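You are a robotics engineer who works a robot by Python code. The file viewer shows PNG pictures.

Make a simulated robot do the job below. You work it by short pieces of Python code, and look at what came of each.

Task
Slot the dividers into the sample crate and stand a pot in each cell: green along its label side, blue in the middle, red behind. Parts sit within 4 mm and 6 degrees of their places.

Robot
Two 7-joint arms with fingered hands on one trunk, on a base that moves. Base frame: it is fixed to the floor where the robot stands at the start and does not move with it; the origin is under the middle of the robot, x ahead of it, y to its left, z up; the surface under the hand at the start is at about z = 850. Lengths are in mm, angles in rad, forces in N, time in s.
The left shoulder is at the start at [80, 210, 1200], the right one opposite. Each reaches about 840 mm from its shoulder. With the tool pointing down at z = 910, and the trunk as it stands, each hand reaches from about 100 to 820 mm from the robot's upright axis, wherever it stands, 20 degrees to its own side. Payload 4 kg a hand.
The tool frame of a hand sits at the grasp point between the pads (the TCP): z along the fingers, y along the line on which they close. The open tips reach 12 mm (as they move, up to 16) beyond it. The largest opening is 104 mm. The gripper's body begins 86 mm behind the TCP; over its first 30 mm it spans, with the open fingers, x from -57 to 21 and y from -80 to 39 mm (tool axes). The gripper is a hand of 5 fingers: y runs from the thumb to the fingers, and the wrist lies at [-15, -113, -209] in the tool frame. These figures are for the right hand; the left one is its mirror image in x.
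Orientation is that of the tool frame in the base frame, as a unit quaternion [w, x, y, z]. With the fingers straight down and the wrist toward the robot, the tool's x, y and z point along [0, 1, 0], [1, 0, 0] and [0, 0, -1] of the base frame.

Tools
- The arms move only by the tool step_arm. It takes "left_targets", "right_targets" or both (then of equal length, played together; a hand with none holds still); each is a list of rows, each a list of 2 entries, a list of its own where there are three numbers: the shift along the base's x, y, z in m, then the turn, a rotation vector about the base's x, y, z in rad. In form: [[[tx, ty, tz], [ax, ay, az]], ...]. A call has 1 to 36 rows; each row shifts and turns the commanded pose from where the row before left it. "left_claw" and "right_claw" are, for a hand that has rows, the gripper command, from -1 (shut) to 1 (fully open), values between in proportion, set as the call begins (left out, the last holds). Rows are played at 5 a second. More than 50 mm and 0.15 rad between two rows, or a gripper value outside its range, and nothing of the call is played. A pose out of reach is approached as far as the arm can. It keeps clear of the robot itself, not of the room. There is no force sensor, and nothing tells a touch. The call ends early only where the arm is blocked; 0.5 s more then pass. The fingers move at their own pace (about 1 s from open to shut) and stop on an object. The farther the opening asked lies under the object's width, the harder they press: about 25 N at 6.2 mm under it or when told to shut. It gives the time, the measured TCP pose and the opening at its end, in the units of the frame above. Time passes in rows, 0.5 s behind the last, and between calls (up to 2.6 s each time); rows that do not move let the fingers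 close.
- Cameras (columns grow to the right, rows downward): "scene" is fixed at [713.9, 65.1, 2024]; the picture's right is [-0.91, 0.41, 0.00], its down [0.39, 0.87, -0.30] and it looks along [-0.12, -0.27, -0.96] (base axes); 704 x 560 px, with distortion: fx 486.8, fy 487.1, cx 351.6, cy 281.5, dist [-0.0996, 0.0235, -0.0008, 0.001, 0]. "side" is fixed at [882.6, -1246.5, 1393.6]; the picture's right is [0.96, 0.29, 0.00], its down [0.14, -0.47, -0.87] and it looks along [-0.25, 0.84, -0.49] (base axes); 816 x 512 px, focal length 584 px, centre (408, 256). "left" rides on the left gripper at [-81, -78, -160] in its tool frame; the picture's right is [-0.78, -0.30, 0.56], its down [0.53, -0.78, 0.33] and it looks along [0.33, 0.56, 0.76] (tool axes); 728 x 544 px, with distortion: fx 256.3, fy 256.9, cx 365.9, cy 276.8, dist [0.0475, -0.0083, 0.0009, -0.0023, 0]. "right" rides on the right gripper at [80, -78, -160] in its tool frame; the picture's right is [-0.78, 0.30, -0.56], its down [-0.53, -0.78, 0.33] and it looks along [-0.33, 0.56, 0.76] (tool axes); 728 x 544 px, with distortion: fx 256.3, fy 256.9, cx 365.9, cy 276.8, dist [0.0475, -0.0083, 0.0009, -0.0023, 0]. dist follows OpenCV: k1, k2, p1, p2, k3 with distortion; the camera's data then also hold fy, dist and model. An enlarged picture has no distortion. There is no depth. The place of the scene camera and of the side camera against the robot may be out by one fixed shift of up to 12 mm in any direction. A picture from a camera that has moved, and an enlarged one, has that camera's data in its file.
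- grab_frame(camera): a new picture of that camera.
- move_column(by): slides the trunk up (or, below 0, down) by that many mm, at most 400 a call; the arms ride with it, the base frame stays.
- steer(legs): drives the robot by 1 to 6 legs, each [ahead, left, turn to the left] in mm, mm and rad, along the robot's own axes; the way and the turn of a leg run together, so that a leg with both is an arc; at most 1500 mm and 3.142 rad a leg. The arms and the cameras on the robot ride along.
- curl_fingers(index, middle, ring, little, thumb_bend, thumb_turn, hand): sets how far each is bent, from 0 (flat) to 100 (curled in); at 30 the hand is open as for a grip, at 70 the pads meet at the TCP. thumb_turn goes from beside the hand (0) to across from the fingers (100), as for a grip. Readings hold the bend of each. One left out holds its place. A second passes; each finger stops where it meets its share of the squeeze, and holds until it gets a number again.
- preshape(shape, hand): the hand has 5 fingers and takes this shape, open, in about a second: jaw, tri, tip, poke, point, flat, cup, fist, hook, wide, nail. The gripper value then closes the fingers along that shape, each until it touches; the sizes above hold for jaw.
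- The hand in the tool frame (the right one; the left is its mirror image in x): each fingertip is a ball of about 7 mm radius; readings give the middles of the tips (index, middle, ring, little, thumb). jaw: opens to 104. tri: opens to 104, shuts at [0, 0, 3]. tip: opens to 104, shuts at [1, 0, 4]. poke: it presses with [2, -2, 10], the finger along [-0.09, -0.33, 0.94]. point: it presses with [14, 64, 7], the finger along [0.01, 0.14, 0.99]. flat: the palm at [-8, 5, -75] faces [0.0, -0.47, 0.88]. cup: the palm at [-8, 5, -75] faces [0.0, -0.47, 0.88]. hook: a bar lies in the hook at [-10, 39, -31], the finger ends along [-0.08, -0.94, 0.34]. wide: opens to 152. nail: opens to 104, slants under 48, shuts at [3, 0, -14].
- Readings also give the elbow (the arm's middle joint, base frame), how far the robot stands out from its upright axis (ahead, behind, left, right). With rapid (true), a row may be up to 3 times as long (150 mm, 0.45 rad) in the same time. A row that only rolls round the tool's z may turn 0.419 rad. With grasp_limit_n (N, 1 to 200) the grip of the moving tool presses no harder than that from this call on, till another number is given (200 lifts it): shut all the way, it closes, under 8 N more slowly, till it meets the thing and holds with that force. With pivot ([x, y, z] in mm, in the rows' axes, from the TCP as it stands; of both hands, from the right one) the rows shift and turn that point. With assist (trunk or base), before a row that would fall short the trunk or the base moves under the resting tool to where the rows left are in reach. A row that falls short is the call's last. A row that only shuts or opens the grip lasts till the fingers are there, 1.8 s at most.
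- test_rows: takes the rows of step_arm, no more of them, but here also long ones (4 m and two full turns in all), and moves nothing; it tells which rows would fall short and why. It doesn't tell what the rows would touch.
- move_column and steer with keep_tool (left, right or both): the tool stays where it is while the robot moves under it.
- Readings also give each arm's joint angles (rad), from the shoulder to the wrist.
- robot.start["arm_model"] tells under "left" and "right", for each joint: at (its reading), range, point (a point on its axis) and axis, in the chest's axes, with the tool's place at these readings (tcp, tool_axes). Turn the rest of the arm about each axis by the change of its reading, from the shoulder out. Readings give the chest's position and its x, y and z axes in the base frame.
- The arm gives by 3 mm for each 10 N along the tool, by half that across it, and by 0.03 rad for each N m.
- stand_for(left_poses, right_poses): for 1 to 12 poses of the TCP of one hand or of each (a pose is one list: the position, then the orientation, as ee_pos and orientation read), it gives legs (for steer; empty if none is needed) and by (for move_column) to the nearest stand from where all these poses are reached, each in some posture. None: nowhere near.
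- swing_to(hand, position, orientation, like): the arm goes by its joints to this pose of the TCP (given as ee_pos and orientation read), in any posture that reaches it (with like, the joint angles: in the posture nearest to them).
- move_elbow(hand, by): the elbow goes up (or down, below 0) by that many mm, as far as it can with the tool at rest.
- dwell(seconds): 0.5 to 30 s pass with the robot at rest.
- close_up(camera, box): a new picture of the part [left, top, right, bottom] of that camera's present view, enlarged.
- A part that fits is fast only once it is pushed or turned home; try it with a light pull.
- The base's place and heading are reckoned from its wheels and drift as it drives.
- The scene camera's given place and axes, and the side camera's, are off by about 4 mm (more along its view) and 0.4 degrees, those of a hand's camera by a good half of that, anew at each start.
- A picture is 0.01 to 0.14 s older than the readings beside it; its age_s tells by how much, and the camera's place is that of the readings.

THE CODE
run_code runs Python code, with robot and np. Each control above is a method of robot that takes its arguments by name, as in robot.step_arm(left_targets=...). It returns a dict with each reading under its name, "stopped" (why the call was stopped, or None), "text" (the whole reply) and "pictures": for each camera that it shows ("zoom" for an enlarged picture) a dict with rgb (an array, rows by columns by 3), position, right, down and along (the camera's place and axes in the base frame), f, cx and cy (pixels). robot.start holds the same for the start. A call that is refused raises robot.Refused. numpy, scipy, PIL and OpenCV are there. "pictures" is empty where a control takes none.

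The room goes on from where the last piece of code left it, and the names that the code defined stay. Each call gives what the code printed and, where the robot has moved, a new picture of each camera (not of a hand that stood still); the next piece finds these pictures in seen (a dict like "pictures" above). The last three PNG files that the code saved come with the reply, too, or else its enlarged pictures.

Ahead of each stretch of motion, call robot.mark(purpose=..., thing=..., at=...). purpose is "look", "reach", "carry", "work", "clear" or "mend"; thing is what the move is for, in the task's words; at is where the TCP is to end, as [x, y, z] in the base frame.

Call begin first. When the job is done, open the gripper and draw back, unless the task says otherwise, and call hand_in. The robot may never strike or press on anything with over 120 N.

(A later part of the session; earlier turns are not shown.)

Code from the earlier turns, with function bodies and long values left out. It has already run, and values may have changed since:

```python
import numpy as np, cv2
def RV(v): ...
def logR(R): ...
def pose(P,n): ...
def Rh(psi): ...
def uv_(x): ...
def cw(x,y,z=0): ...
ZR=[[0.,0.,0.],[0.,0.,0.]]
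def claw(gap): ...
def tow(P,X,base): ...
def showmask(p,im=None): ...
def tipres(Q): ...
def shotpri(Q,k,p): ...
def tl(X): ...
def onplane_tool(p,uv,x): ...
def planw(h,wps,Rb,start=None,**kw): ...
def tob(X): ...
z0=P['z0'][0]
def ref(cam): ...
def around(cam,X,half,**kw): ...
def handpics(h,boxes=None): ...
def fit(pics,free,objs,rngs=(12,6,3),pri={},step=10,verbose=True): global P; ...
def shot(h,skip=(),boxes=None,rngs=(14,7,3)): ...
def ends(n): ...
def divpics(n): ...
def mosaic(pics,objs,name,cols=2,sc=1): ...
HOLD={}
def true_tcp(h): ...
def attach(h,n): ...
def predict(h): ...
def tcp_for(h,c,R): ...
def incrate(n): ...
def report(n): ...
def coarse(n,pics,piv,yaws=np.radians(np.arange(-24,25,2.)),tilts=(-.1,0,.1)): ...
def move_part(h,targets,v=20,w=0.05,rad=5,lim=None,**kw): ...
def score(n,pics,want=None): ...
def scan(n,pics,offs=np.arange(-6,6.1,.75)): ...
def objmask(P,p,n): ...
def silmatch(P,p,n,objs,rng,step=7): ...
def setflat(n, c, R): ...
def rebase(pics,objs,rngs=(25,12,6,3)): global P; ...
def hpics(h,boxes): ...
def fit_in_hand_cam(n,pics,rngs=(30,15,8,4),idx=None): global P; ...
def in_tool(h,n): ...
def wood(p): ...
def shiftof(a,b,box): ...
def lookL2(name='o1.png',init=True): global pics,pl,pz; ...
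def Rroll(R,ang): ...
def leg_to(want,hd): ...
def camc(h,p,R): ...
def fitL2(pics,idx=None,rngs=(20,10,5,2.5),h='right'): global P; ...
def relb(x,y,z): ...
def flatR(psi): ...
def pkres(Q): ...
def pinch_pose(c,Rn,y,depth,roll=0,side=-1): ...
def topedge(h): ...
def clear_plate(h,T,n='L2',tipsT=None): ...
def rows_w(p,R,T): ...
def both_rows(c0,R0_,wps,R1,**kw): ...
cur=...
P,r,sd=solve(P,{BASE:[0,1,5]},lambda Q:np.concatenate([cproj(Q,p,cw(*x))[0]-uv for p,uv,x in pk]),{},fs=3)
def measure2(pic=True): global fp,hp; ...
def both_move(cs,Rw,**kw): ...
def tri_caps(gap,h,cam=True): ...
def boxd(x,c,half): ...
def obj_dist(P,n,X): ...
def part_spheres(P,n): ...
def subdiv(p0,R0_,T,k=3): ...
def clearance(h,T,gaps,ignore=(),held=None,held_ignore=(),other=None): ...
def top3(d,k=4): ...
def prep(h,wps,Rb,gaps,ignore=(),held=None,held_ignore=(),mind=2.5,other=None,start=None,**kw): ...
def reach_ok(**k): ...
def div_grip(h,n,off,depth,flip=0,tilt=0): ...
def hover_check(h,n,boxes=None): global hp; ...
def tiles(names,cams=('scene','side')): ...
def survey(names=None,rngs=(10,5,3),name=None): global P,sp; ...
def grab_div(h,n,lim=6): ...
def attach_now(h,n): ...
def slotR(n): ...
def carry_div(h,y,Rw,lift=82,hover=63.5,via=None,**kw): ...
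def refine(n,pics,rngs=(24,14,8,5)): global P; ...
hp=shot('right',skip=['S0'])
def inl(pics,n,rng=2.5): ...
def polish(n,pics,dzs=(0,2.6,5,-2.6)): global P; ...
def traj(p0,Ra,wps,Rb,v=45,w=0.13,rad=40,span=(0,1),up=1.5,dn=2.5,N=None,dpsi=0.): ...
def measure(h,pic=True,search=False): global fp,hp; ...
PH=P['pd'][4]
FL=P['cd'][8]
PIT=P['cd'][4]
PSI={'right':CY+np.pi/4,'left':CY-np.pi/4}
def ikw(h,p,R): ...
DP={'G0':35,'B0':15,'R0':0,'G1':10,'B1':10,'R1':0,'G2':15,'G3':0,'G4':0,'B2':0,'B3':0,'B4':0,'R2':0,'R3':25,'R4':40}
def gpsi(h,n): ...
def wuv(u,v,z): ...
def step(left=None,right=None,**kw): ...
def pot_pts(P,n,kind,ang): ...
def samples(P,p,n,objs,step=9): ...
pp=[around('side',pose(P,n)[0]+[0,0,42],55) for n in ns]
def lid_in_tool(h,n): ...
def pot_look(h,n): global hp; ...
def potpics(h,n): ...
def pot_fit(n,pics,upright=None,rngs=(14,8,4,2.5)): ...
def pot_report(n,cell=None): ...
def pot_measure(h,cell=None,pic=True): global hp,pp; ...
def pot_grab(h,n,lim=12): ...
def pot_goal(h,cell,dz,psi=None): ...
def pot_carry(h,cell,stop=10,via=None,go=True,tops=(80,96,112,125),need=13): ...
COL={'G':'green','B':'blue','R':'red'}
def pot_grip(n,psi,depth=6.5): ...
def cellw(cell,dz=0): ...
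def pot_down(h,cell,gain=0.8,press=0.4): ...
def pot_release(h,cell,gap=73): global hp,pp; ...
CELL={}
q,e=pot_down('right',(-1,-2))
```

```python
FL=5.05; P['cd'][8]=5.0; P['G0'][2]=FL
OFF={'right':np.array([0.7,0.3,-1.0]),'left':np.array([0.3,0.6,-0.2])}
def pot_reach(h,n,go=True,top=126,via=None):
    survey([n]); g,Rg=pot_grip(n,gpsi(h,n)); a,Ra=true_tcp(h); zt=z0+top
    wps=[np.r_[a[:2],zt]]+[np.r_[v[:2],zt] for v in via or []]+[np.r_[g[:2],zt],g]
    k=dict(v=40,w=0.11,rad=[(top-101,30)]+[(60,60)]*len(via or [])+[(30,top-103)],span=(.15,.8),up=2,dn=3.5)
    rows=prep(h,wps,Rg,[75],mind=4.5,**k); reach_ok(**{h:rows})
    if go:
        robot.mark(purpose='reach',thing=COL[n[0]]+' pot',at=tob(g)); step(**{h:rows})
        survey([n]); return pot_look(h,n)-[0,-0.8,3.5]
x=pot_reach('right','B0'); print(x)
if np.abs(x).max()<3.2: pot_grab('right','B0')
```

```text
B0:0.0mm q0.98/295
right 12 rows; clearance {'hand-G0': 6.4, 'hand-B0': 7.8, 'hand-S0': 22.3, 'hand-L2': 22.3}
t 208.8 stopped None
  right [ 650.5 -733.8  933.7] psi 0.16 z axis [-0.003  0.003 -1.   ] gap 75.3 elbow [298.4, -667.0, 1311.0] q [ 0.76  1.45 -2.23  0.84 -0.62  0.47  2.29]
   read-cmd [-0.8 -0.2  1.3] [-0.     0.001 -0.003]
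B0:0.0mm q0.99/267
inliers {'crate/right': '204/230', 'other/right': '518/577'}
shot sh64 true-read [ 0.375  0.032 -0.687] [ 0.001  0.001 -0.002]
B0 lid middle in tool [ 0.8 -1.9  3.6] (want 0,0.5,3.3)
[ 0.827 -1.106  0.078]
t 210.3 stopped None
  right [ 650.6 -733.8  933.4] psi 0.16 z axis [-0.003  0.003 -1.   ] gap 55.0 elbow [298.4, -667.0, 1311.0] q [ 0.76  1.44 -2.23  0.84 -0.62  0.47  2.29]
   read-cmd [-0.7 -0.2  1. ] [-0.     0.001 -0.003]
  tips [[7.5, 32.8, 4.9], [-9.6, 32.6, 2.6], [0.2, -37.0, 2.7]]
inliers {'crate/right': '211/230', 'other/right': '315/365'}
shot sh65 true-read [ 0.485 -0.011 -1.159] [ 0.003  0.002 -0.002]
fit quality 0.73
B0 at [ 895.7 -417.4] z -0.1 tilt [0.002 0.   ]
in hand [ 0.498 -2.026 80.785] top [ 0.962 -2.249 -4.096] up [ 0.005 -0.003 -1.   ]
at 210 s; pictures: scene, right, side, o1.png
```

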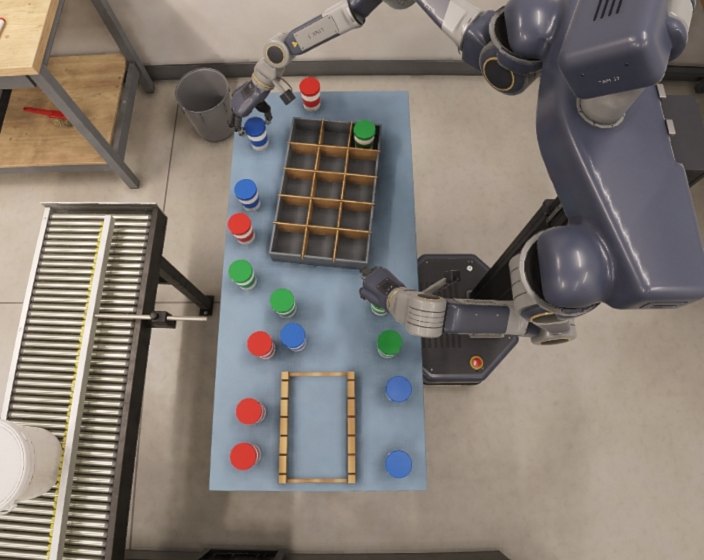

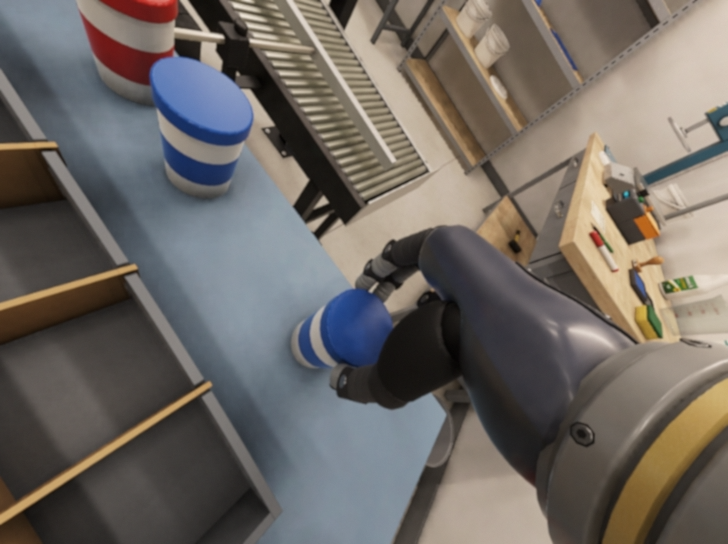

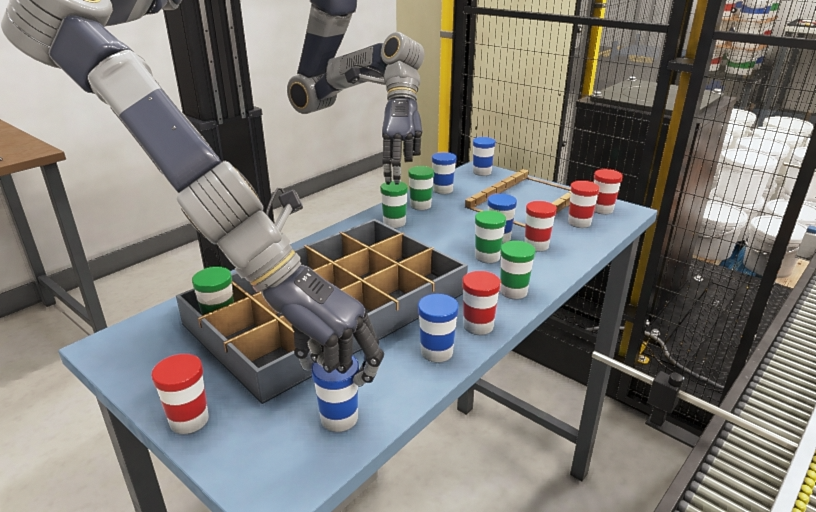

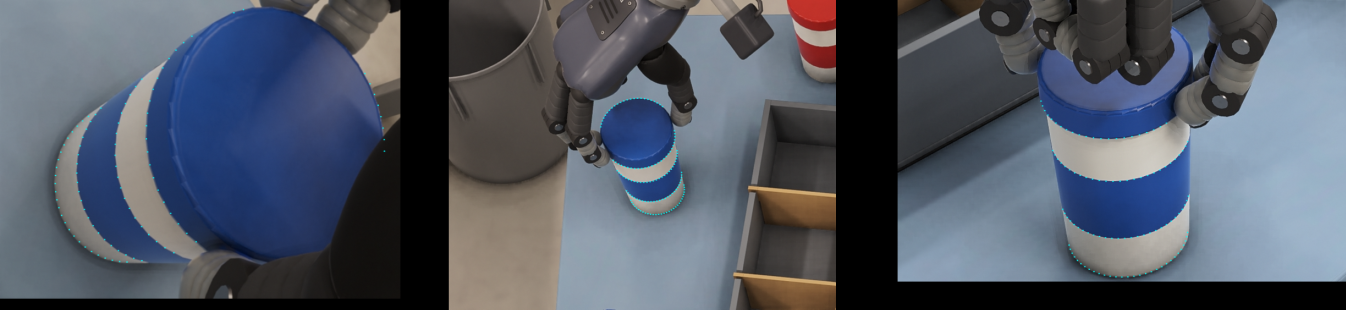

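```python
def pot_place(h,cell,**kw):
    n=HOLD[h][0]; assert cell[0]=={'G':-1,'B':0,'R':1}[n[0]] and cell not in CELL.values()
    q,e=pot_carry(h,cell,**kw); c,R=incrate(n)
    assert q>.45 and np.linalg.norm(e)<7 and R[2,2]>.997,'check at hover'
    q,e=pot_down(h,cell); c,R=incrate(n)
    assert q>.45 and np.linalg.norm(e)<2.3 and abs(c[2]-FL)<1.3 and R[2,2]>.999,'check when down'
    q,e=pot_release(h,cell); assert q>.45 and np.linalg.norm(e)<2.6,'check after release'
def pot_take(h,n,**kw):
    x=pot_reach(h,n,**kw); assert abs(x[0])<3.5 and abs(x[1])<4.5 and abs(x[2])<3,'off the lid %s'%x
    q,_=pot_grab(h,n); assert q>.45 and pose(P,n)[1][2,2]>.998
pot_place('right',(0,-2))
```

```text
carry B0 top 80 13 rows {'part-G0': 22.0, 'hand-G0': 23.5, 'hand-L1': 29.6} {'part-L1': 12.9, 'part-S0': 16.3}
t 213.4 stopped None
  right [ 458.4 -638.7  949.7] psi 14.95 z axis [-0.002  0.001 -1.   ] gap 47.9 elbow [130.1, -673.9, 1362.0] q [ 1.34  1.6  -2.31  1.64 -0.78  0.31  2.04]
   read-cmd [-1.7  1.4  2.1] [-0.001  0.001 -0.005]
inliers {'crate/right': '416/508', 'other/right': '1631/1855'}
shot sh66 true-read [ 0.286 -0.165 -0.889] [ 0.002 -0.    -0.001]
fit quality 0.74
B0 cell (0, -2) base off [-3.9  1. ] lid off [-1.5  0. ] z over floor 6.2 tilt [ 0.028 -0.011]
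in hand [ 2.588 -3.276 85.971] top [ 0.511 -2.299  1.12 ] up [-0.024  0.012 -1.   ]
t 214.4 stopped None
  right [ 459.7 -639.1  943.7] psi 14.96 z axis [ 0.019 -0.015 -1.   ] gap 47.9 elbow [128.6, -674.3, 1352.0] q [ 1.35  1.58 -2.31  1.64 -0.79  0.28  2.02]
   read-cmd [-1.2  1.8  2.7] [ 0.003 -0.004 -0.005]
inliers {'crate/right': '407/502', 'other/right': '1624/1840'}
shot sh67 true-read [ 0.098 -0.696 -1.215] [ 0.002  0.001 -0.001]
fit quality 0.77
B0 cell (0, -2) base off [-0.5  0.6] lid off [ 0. -0.] z over floor 0.3 tilt [ 0.006 -0.007]
in hand [ 2.922 -3.295 85.529] top [ 0.638 -2.141  0.685] up [-0.027  0.014 -1.   ]
t 215.9 stopped None
  right [ 460.7 -640.1  942.6] psi 14.96 z axis [ 0.018 -0.016 -1.   ] gap 74.2 elbow [128.7, -673.3, 1354.5] q [ 1.35  1.58 -2.32  1.64 -0.79  0.28  2.02]
   read-cmd [-0.2  0.8  1.6] [ 0.001 -0.003 -0.005]
inliers {'crate/right': '406/491', 'other/right': '1606/1837'}
shot sh68 true-read [-0.187  0.719 -0.784] [0.004 0.    0.   ]
B0 cell (0, -2) base off [-0.6  0.6] lid off [-0.3  0.9] z over floor 0.0 tilt [0.004 0.003]
fit quality 0.72
B0 cell (0, -2) base off [-0.3  0.8] lid off [-0.3  0.8] z over floor -0.0 tilt [0. 0.]
at 216 s; pictures: scene, right, side, o1.png
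```

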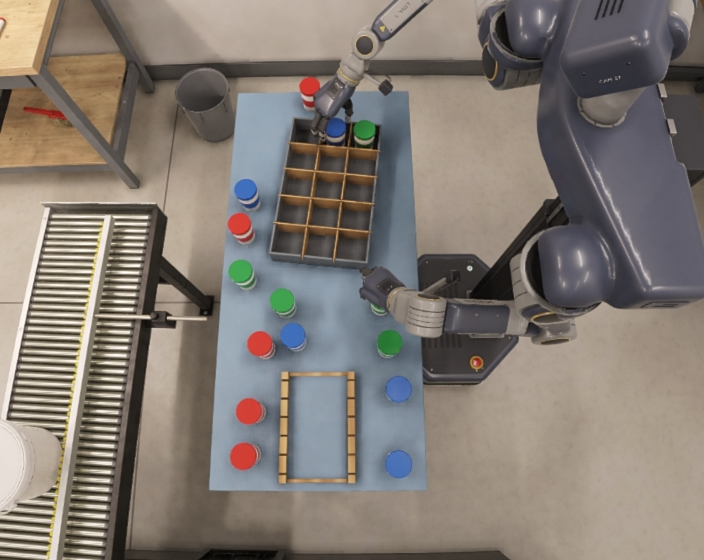

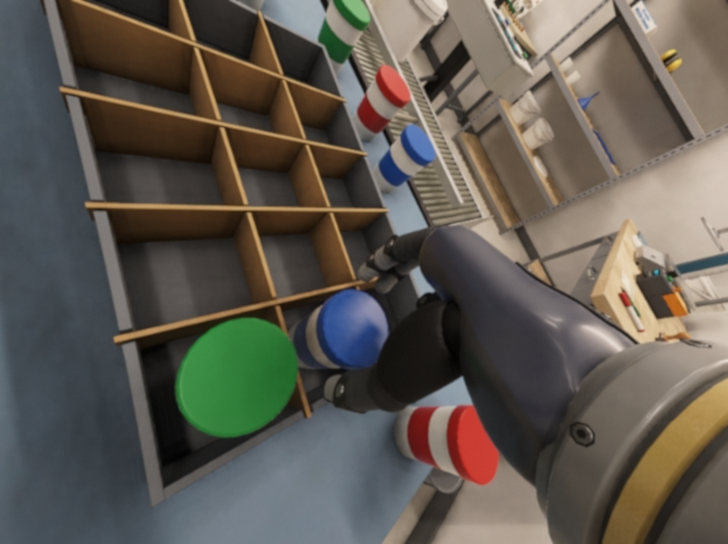

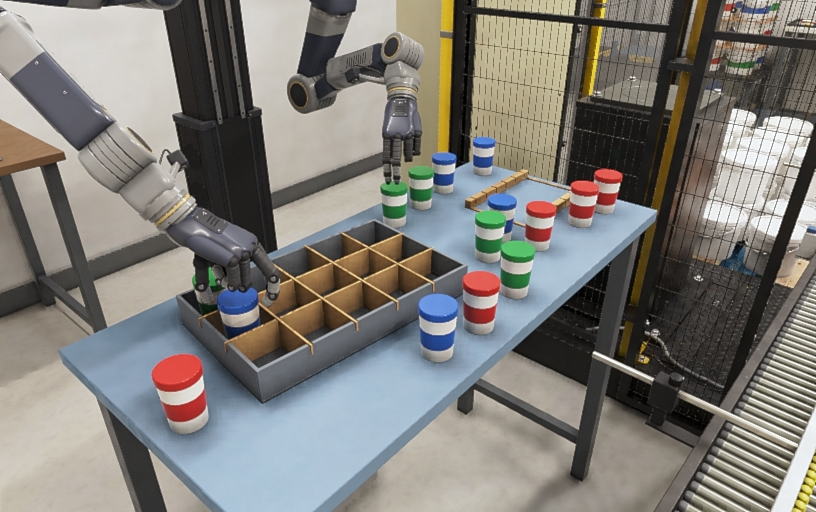

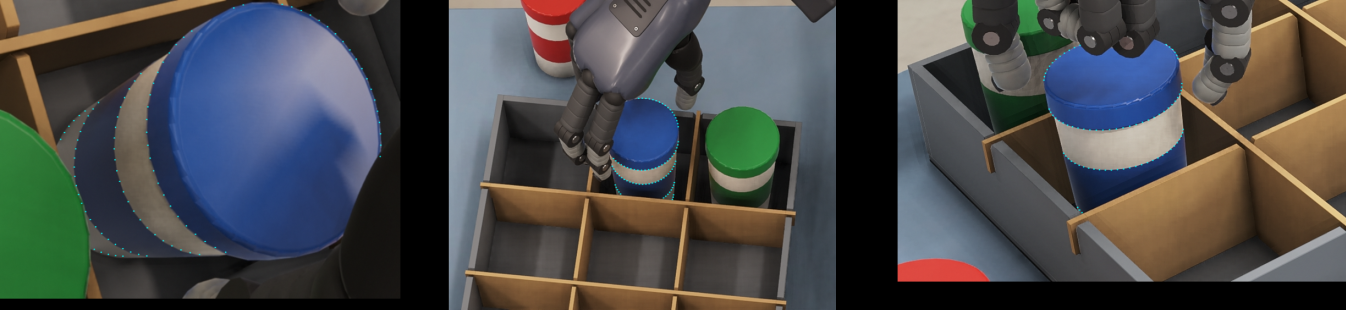

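```python
def pot_grab(h,n,lim=14):
    step(**{h:[ZR,ZR,ZR]},**{h[0]+'c':-1},grasp_limit_n=lim); print('  tips',np.array(cur[h+'_fingertips'])[[0,1,4]].tolist())
    attach_now(h,n); return pot_measure(h)
def pot_grip(n,psi,depth=7.3):
    Rg=Rh(psi); return pose(P,n)[0]+[0,0,PH-depth]-Rg@[0,-0.8,3.5],Rg
pot_take('right','R0')
```

```text
R0:0.1mm q1.00/238
right 9 rows; clearance {'hand-B0': 6.0, 'hand-R0': 7.8, 'hand-G0': 20.0, 'hand-L2': 27.2}
t 218.1 stopped None
  right [ 466.4 -793.6  933.9] psi 15.11 z axis [ 0.004 -0.005 -1.   ] gap 74.2 elbow [148.9, -676.3, 1291.3] q [ 1.26  1.38 -2.06  0.93 -0.68  0.82  1.69]
   read-cmd [-2.   0.3  2. ] [-0.001 -0.006 -0.002]
R0:0.0mm q0.97/248
inliers {'crate/right': '476/503', 'other/right': '1144/1385'}
shot sh69 true-read [-0.246 -0.445 -1.788] [ 0.004  0.001 -0.001]
R0 lid middle in tool [1.1 1.4 2.7] (want 0,0.5,3.3)
t 220.0 stopped None
  right [ 466.5 -793.3  933.9] psi 15.11 z axis [ 0.004 -0.005 -1.   ] gap 48.7 elbow [152.7, -679.7, 1289.5] q [ 1.26  1.38 -2.06  0.94 -0.68  0.82  1.69]
   read-cmd [-1.9  0.6  2. ] [-0.001 -0.006 -0.002]
  tips [[9.6, 31.3, 4.4], [-9.5, 32.9, 4.6], [0.1, -33.0, 2.7]]
inliers {'crate/right': '482/504', 'other/right': '964/1182'}
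shot sh70 true-read [-0.218 -0.554 -1.635] [ 0.004  0.001 -0.001]
fit quality 0.78
R0 at [ 753.  -545.5] z 0.2 tilt [ 0.001 -0.002]
in hand [ 0.782  0.404 80.506] top [ 0.439  0.498 -4.376] up [-0.004  0.001 -1.   ]
at 220 s; pictures: scene, right, side, o1.png
```

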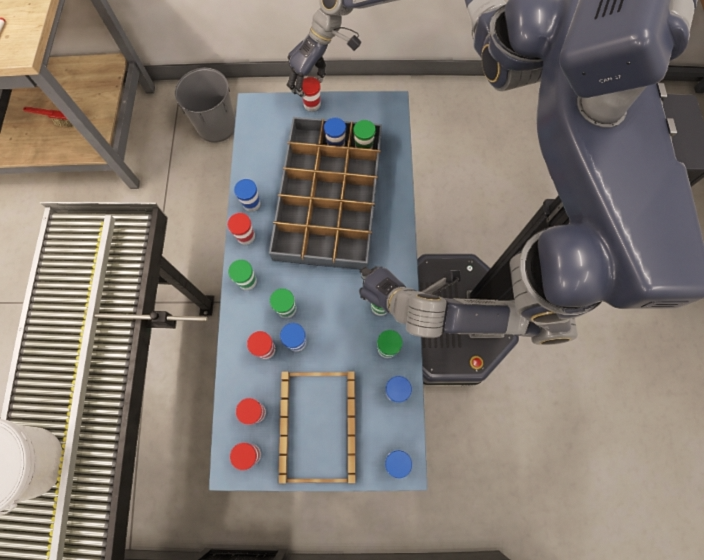

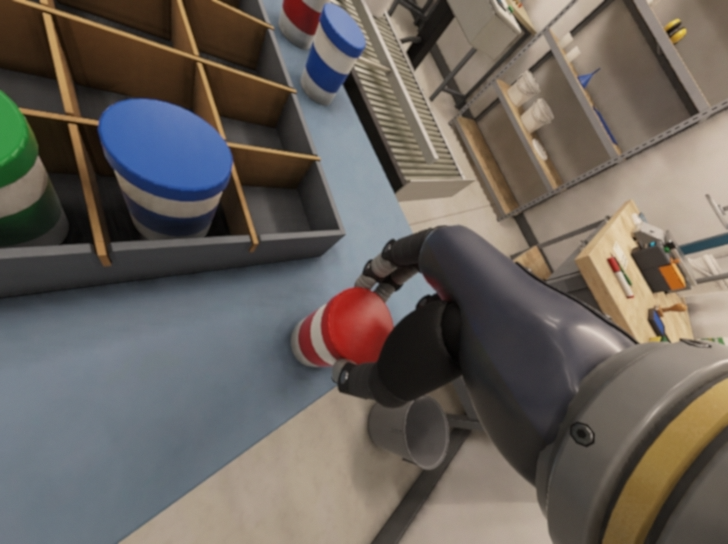

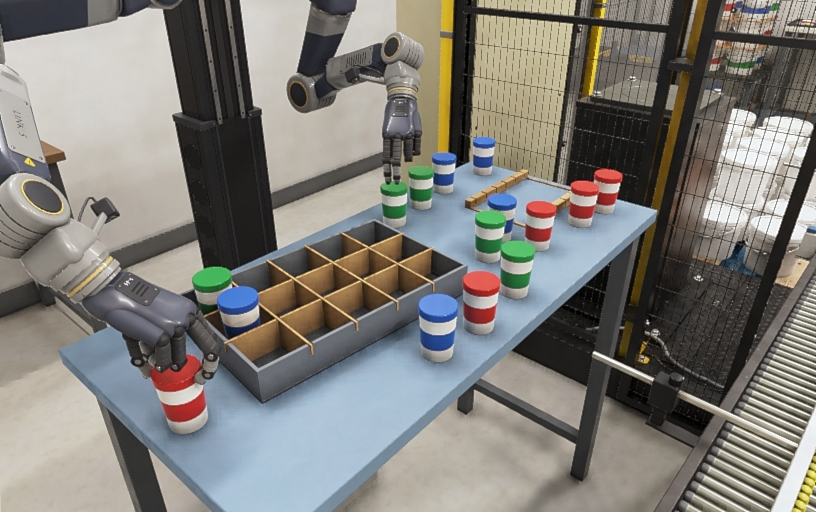

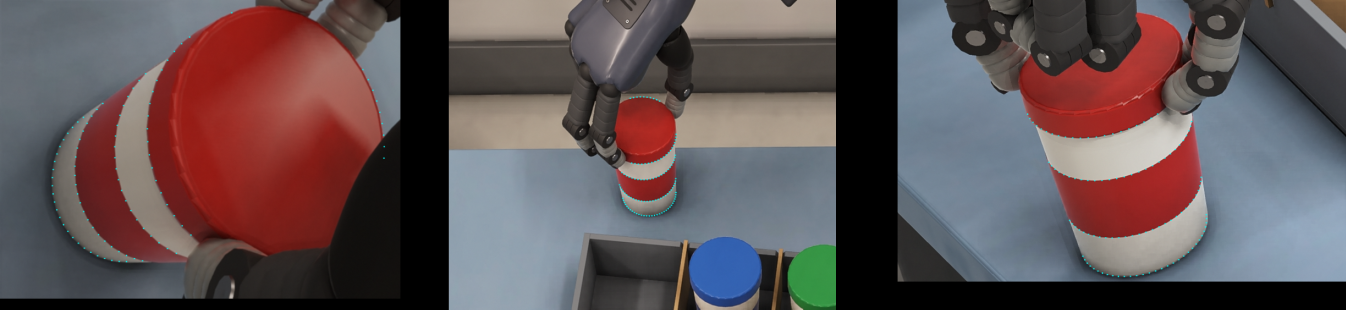

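```python
pot_place('right',(1,-2))
```

```text
carry R0 top 80 10 rows {'part-B0': 22.5, 'hand-B0': 23.2, 'hand-S0': 30.1} {'part-crate': 14.4, 'part-L1': 18.1}
t 222.3 stopped None
  right [ 524.2 -679.   948.8] psi 15.11 z axis [ 0.001 -0.006 -1.   ] gap 47.9 elbow [179.6, -680.9, 1339.0] q [ 1.16  1.53 -2.22  1.36 -0.74  0.44  2.06]
   read-cmd [-2.9  0.8  2.1] [ 0.001 -0.003  0.   ]
inliers {'crate/right': '339/375', 'other/right': '1679/1962'}
shot sh71 true-read [-0.023 -0.288 -1.624] [ 0.001  0.001 -0.   ]
fit quality 0.75
R0 cell (1, -2) base off [-0.6 -0.1] lid off [ 0.3 -0.4] z over floor 10.2 tilt [ 0.011 -0.004]
in hand [ 0.908  0.689 80.347] top [-0.312  1.015 -4.526] up [-0.014  0.004 -1.   ]
t 223.5 stopped None
  right [ 526.1 -678.5  938. ] psi 15.11 z axis [ 0.003 -0.015 -1.   ] gap 48.0 elbow [183.3, -683.1, 1332.9] q [ 1.16  1.51 -2.23  1.35 -0.75  0.42  2.04]
   read-cmd [-1.   1.3  1.9] [-0.002  0.     0.   ]
inliers {'crate/right': '323/347', 'other/right': '1584/1869'}
shot sh72 true-read [ 0.739 -0.103 -1.111] [0.003 0.001 0.   ]
fit quality 0.76
R0 cell (1, -2) base off [ 0.3 -0.9] lid off [ 0.2 -0.5] z over floor 0.1 tilt [-0.001  0.005]
in hand [ 0.361 -2.061 80.132] top [-0.331 -1.887 -4.748] up [-0.008  0.002 -1.   ]
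t 225.0 stopped None
  right [ 524.1 -678.8  937.6] psi 15.11 z axis [ 0.003 -0.015 -1.   ] gap 74.6 elbow [184.8, -682.2, 1331.9] q [ 1.16  1.51 -2.23  1.35 -0.75  0.42  2.04]
   read-cmd [-3.   1.   1.5] [-0.002  0.     0.   ]
inliers {'crate/right': '310/332', 'other/right': '1581/1865'}
shot sh73 true-read [ 1.236  0.212 -1.954] [0.002 0.001 0.   ]
R0 cell (1, -2) base off [ 0.3 -0.8] lid off [ 0.5 -0.7] z over floor -0.0 tilt [0.003 0.002]
fit quality 0.70
R0 cell (1, -2) base off [ 0.4 -0.7] lid off [ 0.4 -0.7] z over floor -0.0 tilt [0. 0.]
at 225 s; pictures: scene, right, side, o1.png
```

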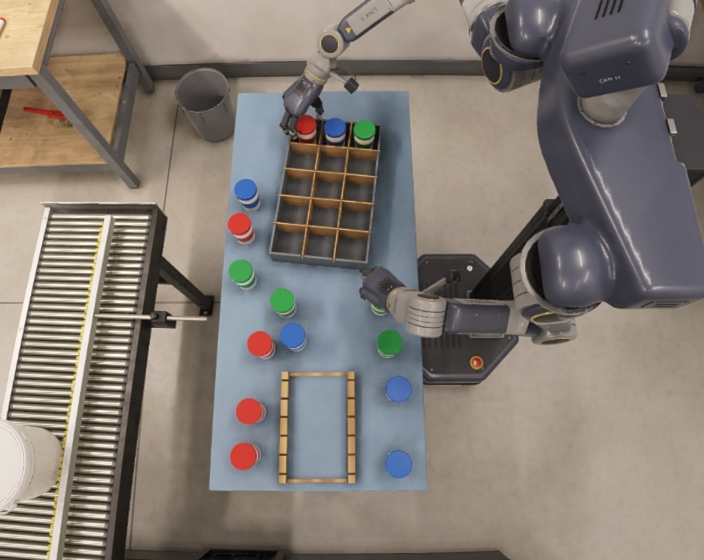

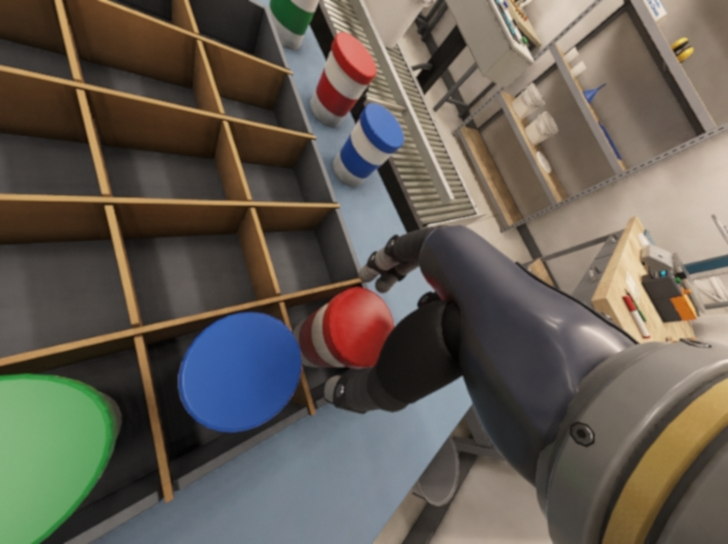

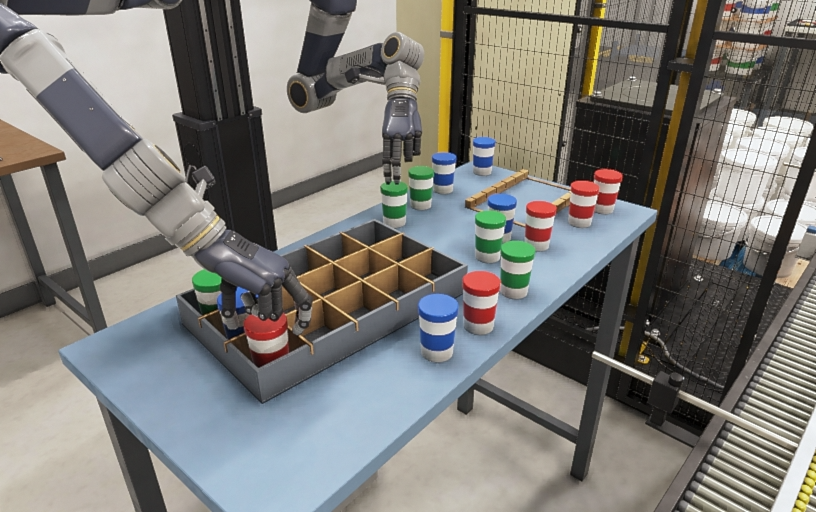

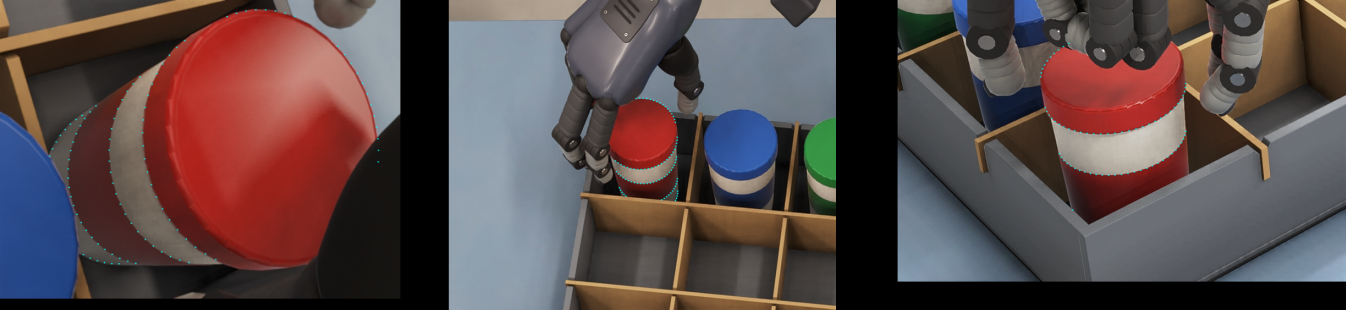

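```python
pot_take('right','G1')
pot_place('right',(-1,-1))
```

```text
G1:0.0mm q0.97/291
right 16 rows; clearance {'hand-G1': 7.8, 'hand-R0': 8.2, 'hand-B0': 19.4, 'hand-S0': 20.9}
Traceback (most recent call last):
  File "code126", line 2, in <module>
    pot_take('right','G1')
    ~~~~~~~~^^^^^^^^^^^^^^
  File "code123", line 10, in pot_take
    x=pot_reach(h,n,**kw); assert abs(x[0])<3.5 and abs(x[1])<4.5 and abs(x[2])<3,'off the lid %s'%x
  File "code122", line 8, in pot_reach
    rows=prep(h,wps,Rg,[75],mind=4.5,**k); reach_ok(**{h:rows})
                                           ~~~~~~~~^^^^^^^^^^^^
  File "code77", line 10, in reach_ok
    tr=robot.test_rows(**{h+'_targets':r for h,r in k.items()})['text']; assert tr.startswith('every'),tr[:500]
                                                                                ~~~~~~~~~~~~~^^^^^^^^^
AssertionError: right hand would fall short: row 12, 13 (row 12: joint 5, 7 at its end (1 is at the shoulder); short by 26.0 mm and 0.017 rad; another posture of the arm reaches the last pose; with assist the robot looks for a place from which the rows are in reach)
right fingertips at the last pose, as now bent (base frame): [[863.0, -356.0, 931.0], [865.0, -372.0, 931.0], [815.0, -392.0, 991.0], [815.0, -403.0, 997.0], [775.0, -371.0, 932.0]]
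at 225 s; pictures: scene, side, 930_zoom.png, 931_zoom.png
```

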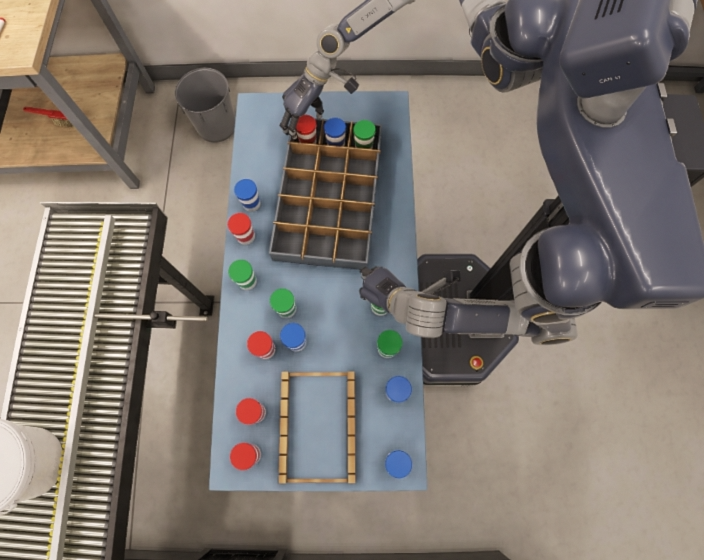

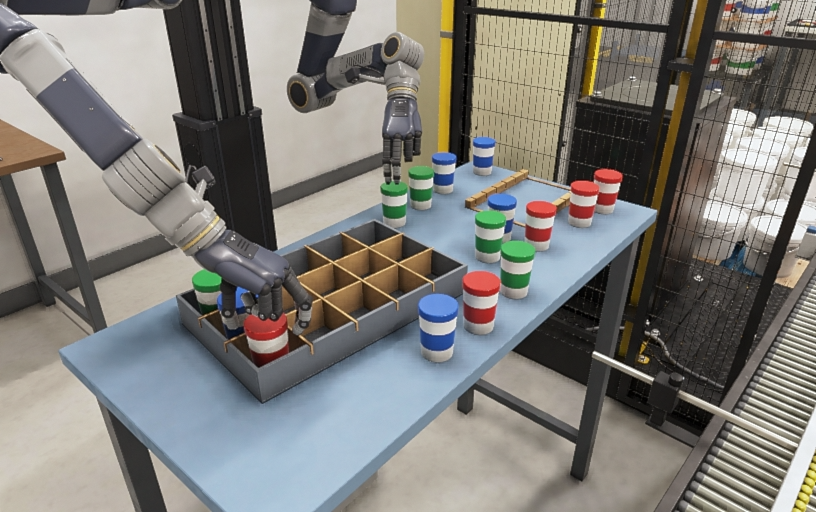

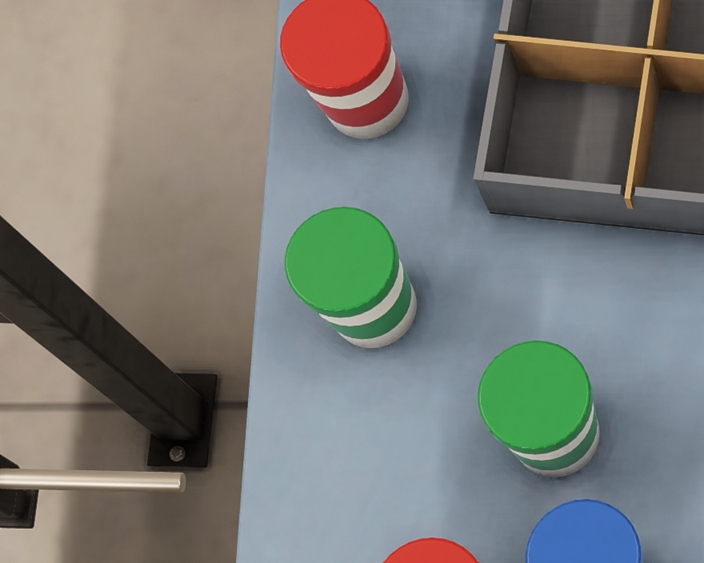

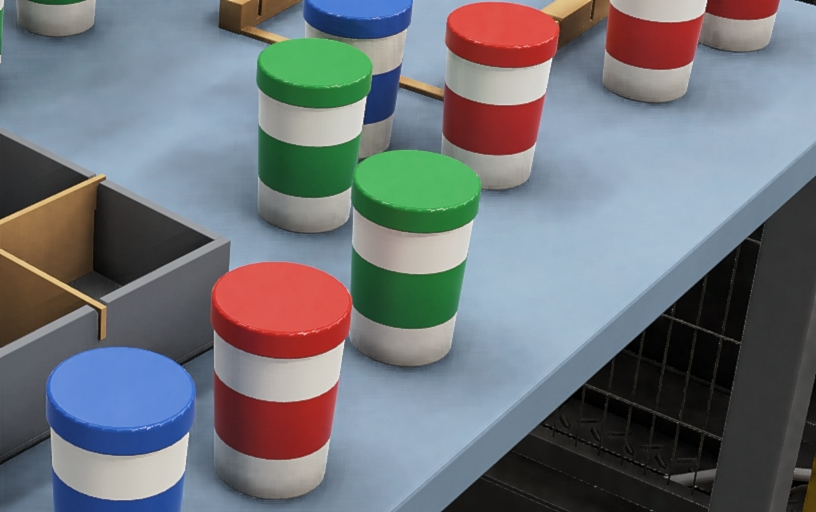

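```python
print([j['range'] for j in robot.start['arm_model']['right']['joints']] if 'joints' in robot.start['arm_model']['right'] else robot.start['arm_model']['right'])
def reach_rows(h,n,dp,start=None,top=126):
    psi=PSI[h]+np.radians(dp)*(-1 if h=='right' else 1); g,Rg=pot_grip(n,psi); a,Ra=start or true_tcp(h); zt=z0+top
    T=traj(a,Ra,[np.r_[a[:2],zt],np.r_[g[:2],zt],g],Rg,v=40,w=0.11,rad=[(top-101,30),(30,top-103)],span=(.15,.8),up=2,dn=3.5)
    return rows_w(a,Ra,T),g,Rg
def carry_rows(h,g,Rg,cell,top=80):
    pt=cellw(cell,PH-7.3+3.5+10); zt=g[2]+top
    T=traj(g,Rg,[np.r_[g[:2],zt],np.r_[pt[:2],zt],pt],Rh(PSI[h]),v=38,w=0.1,rad=[(35,45),(30,top-64)],span=(.15,.72),up=2.5,dn=4)
    return rows_w(g,Rg,T)
for n,cell in(('G1',(-1,-1)),('B1',(0,-1)),('R1',(1,-1))):
    for dp in(-40,-25,-10,0,10,25):
        r1,g,Rg=reach_rows('right',n,dp); r2=carry_rows('right',g,Rg,cell)
        print(n,dp,len(r1),len(r2),robot.test_rows(right_targets=(r1+r2)[:36])['text'].split('\n')[0][:130])
```

```text
{'at': [1.05208, 1.24041, -0.49131, 1.76104, 1.02521, -2.01428, 0.15691], 'range': [[-1.8675, 1.8675], [-1.15192, 2.16421], [-2.56563, 2.56563], [0.03491, 2.56563], [-2.86234, 2.86234], [-2.00713, 2.00713], [-3.00197, 3.00197]], 'point': [[76.9, -207.9, 70.6], [77.1, -208.0, 0.6], [119.3, -282.0, -28.3], [207.0, -454.4, -112.7], [239.0, -424.5, -24.9], [330.9, -395.4, 154.8], [373.3, -395.5, 99.1]], 'axis': [[0.0024, -0.0017, -1.0], [-0.8685, -0.4957, -0.0013], [0.4697, -0.822, -0.322], [-0.6909, -0.5693, 0.4455], [0.4508, 0.1425, 0.8812], [0.1247, -0.9875, 0.096], [0.6049, -0.001, -0.7963]], 'slides': [False, False, False, False, False, False, False], 'tcp': [445.2, -380.7, -54.0], 'tool_axes': [[-0.0002, 1.0, -0.0014], [1.0, 0.0002, 0.0039], [0.0039, -0.0014, -1.0]]}
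G1 -40 16 18 right hand would fall short: row 15 (row 15: joint 4 at its end (1 is at the shoulder); short by 9.0 mm and 0.0 rad; another postu
G1 -25 16 18 every row is in reach
G1 -10 16 18 every row is in reach
G1 0 16 18 every row is in reach
G1 10 16 18 right hand would fall short: row 12, 13 (row 12: joint 5, 7 at its end (1 is at the shoulder); short by 26.0 mm and 0.017 rad; ano
G1 25 16 18 right hand would fall short: row 9, 10, 11, 12, 13 (row 9: joint 5, 7 at its end (1 is at the shoulder); short by 14.0 mm and 0.03
B1 -40 12 15 every row is in reach
B1 -25 11 13 every row is in reach
B1 -10 11 13 every row is in reach
B1 0 11 13 every row is in reach
B1 10 11 13 every row is in reach
B1 25 11 13 every row is in reach
R1 -40 13 15 every row is in reach
R1 -25 13 14 every row is in reach
R1 -10 13 14 every row is in reach
R1 0 13 14 every row is in reach
R1 10 13 14 every row is in reach
R1 25 13 14 right hand would fall short: row 9, 10 (row 9: joint 5, 7 at its end (1 is at the shoulder); short by 37.0 mm and 0.052 rad; anoth
at 225 s; pictures: scene, side
```

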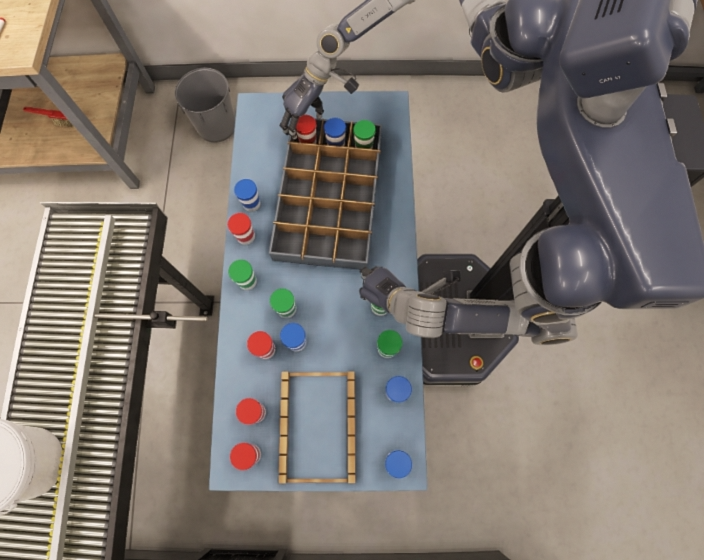

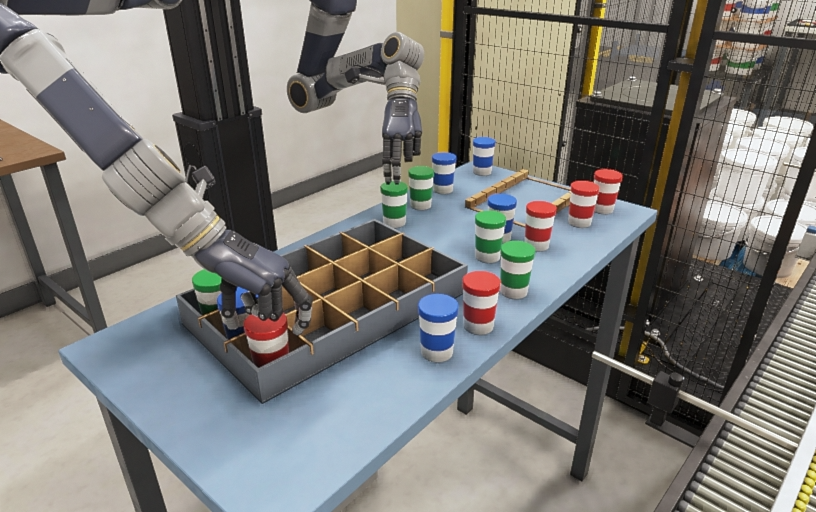

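```python
DP.update(G1=-15,B1=0,R1=-10)
pot_take('right','G1')
```

```text
G1:0.0mm q0.97/291
right 16 rows; clearance {'hand-G1': 7.8, 'hand-R0': 8.2, 'hand-B0': 19.4, 'hand-S0': 20.9}
t 229.3 stopped None
  right [ 820.3 -367.4  935.4] psi 29.59 z axis [ 0.007 -0.004 -1.   ] gap 73.8 elbow [473.5, -499.1, 1297.0] q [-0.07  1.4  -2.23  0.58 -0.66  0.49  2.48]
   read-cmd [-1.6  0.3  2.3] [-0.003 -0.006 -0.006]
G1:0.0mm q0.95/268
inliers {'other/right': '773/813', 'crate/right': '61/66'}
shot sh74 true-read [ 1.173  0.728 -1.014] [0.001 0.001 0.001]
G1 lid middle in tool [ 0.8 -1.9  4.9] (want 0,0.5,3.3)
t 231.4 stopped None
  right [ 820.3 -367.6  935.1] psi 29.59 z axis [ 0.007 -0.004 -1.   ] gap 47.8 elbow [472.7, -497.2, 1296.9] q [-0.07  1.4  -2.23  0.58 -0.66  0.49  2.48]
   read-cmd [-1.6  0.1  2. ] [-0.003 -0.006 -0.006]
  tips [[9.2, 30.2, 3.6], [-8.4, 30.5, 3.6], [-0.4, -33.6, 3.0]]
inliers {'other/right': '563/600', 'crate/right': '60/66'}
shot sh75 true-read [ 1.141  0.591 -1.098] [0.001 0.002 0.001]
fit quality 0.81
G1 at [905.6 -13.9] z 0.0 tilt [0.002 0.002]
in hand [ 1.667 -2.266 82.422] top [ 1.158 -1.774 -2.458] up [-0.006  0.006 -1.   ]
at 231 s; pictures: scene, right, side, o1.png
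```

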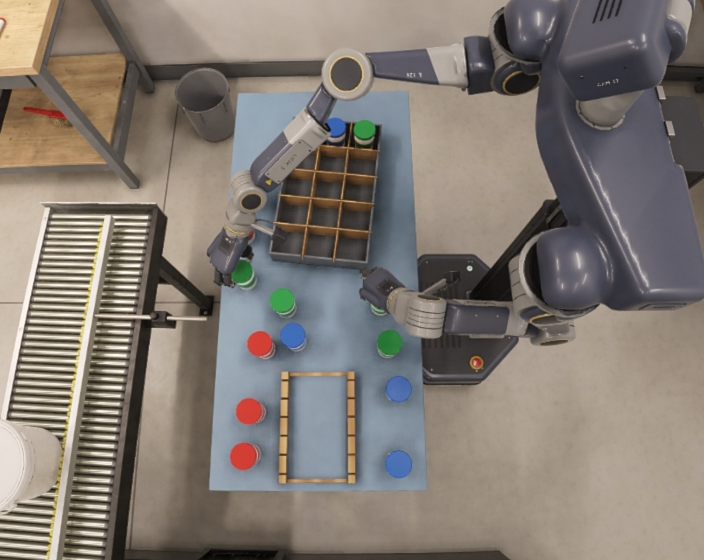

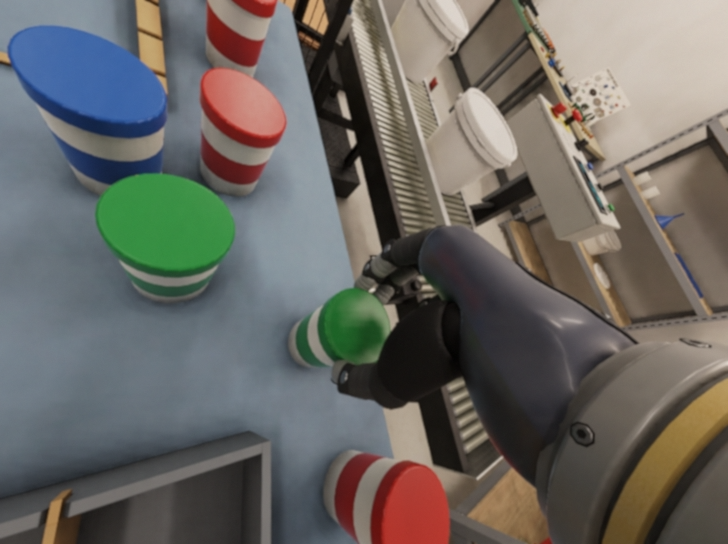

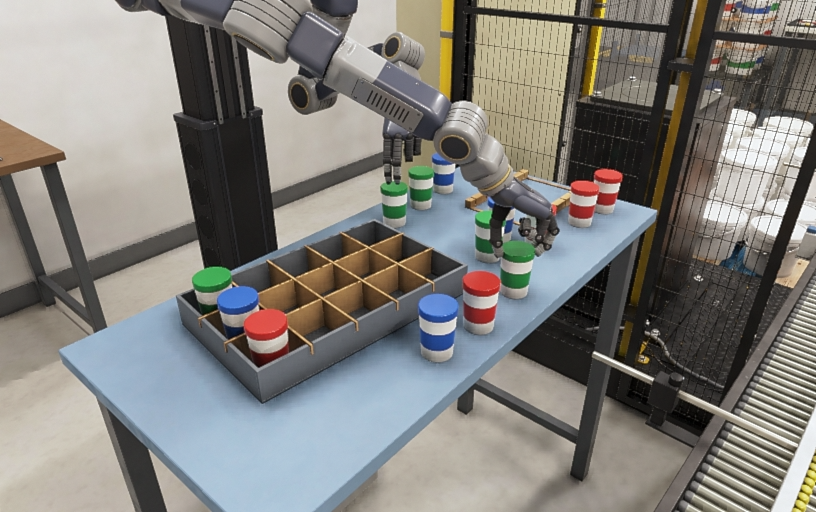

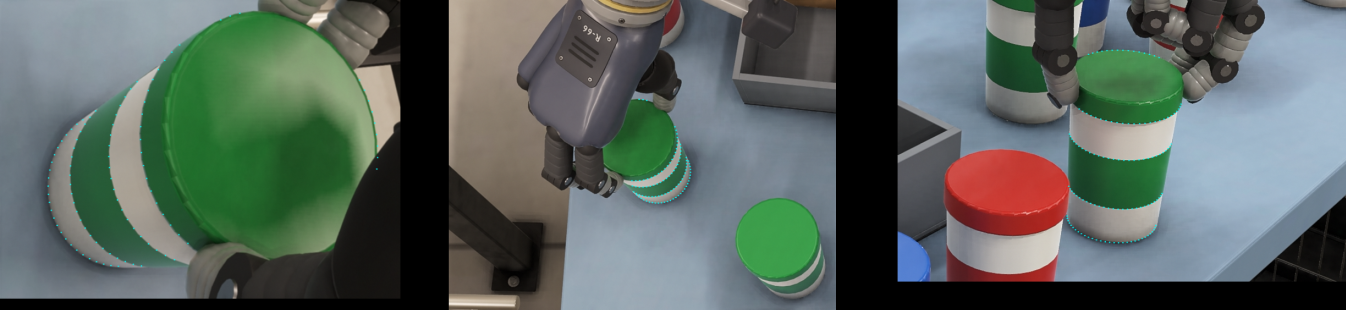

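```python
pot_place('right',(-1,-1))
```

```text
carry G1 top 80 18 rows {'hand-G0': 22.2, 'part-G0': 22.3, 'hand-L2': 31.6} {'part-S1': 14.3, 'part-L2': 15.0}
t 238.6 stopped None
  right [ 431.3 -533.4  950.5] psi 15.11 z axis [ 0.007 -0.    -1.   ] gap 46.8 elbow [181.5, -339.6, 1039.8] q [ 0.91 -0.1  -0.3   2.   -2.54  1.68  1.98]
   read-cmd [-0.1  0.9  2.3] [ 0.    -0.004 -0.002]
inliers {'crate/right': '424/513', 'other/right': '1160/1412'}
shot sh76 true-read [ 0.055 -0.574  1.564] [-0.002 -0.001 -0.002]
fit quality 0.28
G1 cell (-1, -1) base off [-0.9 -0.4] lid off [ 0.4 -0.2] z over floor 11.0 tilt [0.015 0.002]
in hand [ 2.225 -3.443 84.434] top [ 1.093 -1.81  -0.425] up [-0.013  0.019 -1.   ]
Traceback (most recent call last):
  File "code129", line 2, in <module>
    pot_place('right',(-1,-1))
    ~~~~~~~~~^^^^^^^^^^^^^^^^^
  File "code123", line 5, in pot_place
    assert q>.45 and np.linalg.norm(e)<7 and R[2,2]>.997,'check at hover'
           ^^^^^^^^^^^^^^^^^^^^^^^^^^^^^^^^^^^^^^^^^^^^^
AssertionError: check at hover
at 239 s; pictures: scene, right, side, o1.png
```

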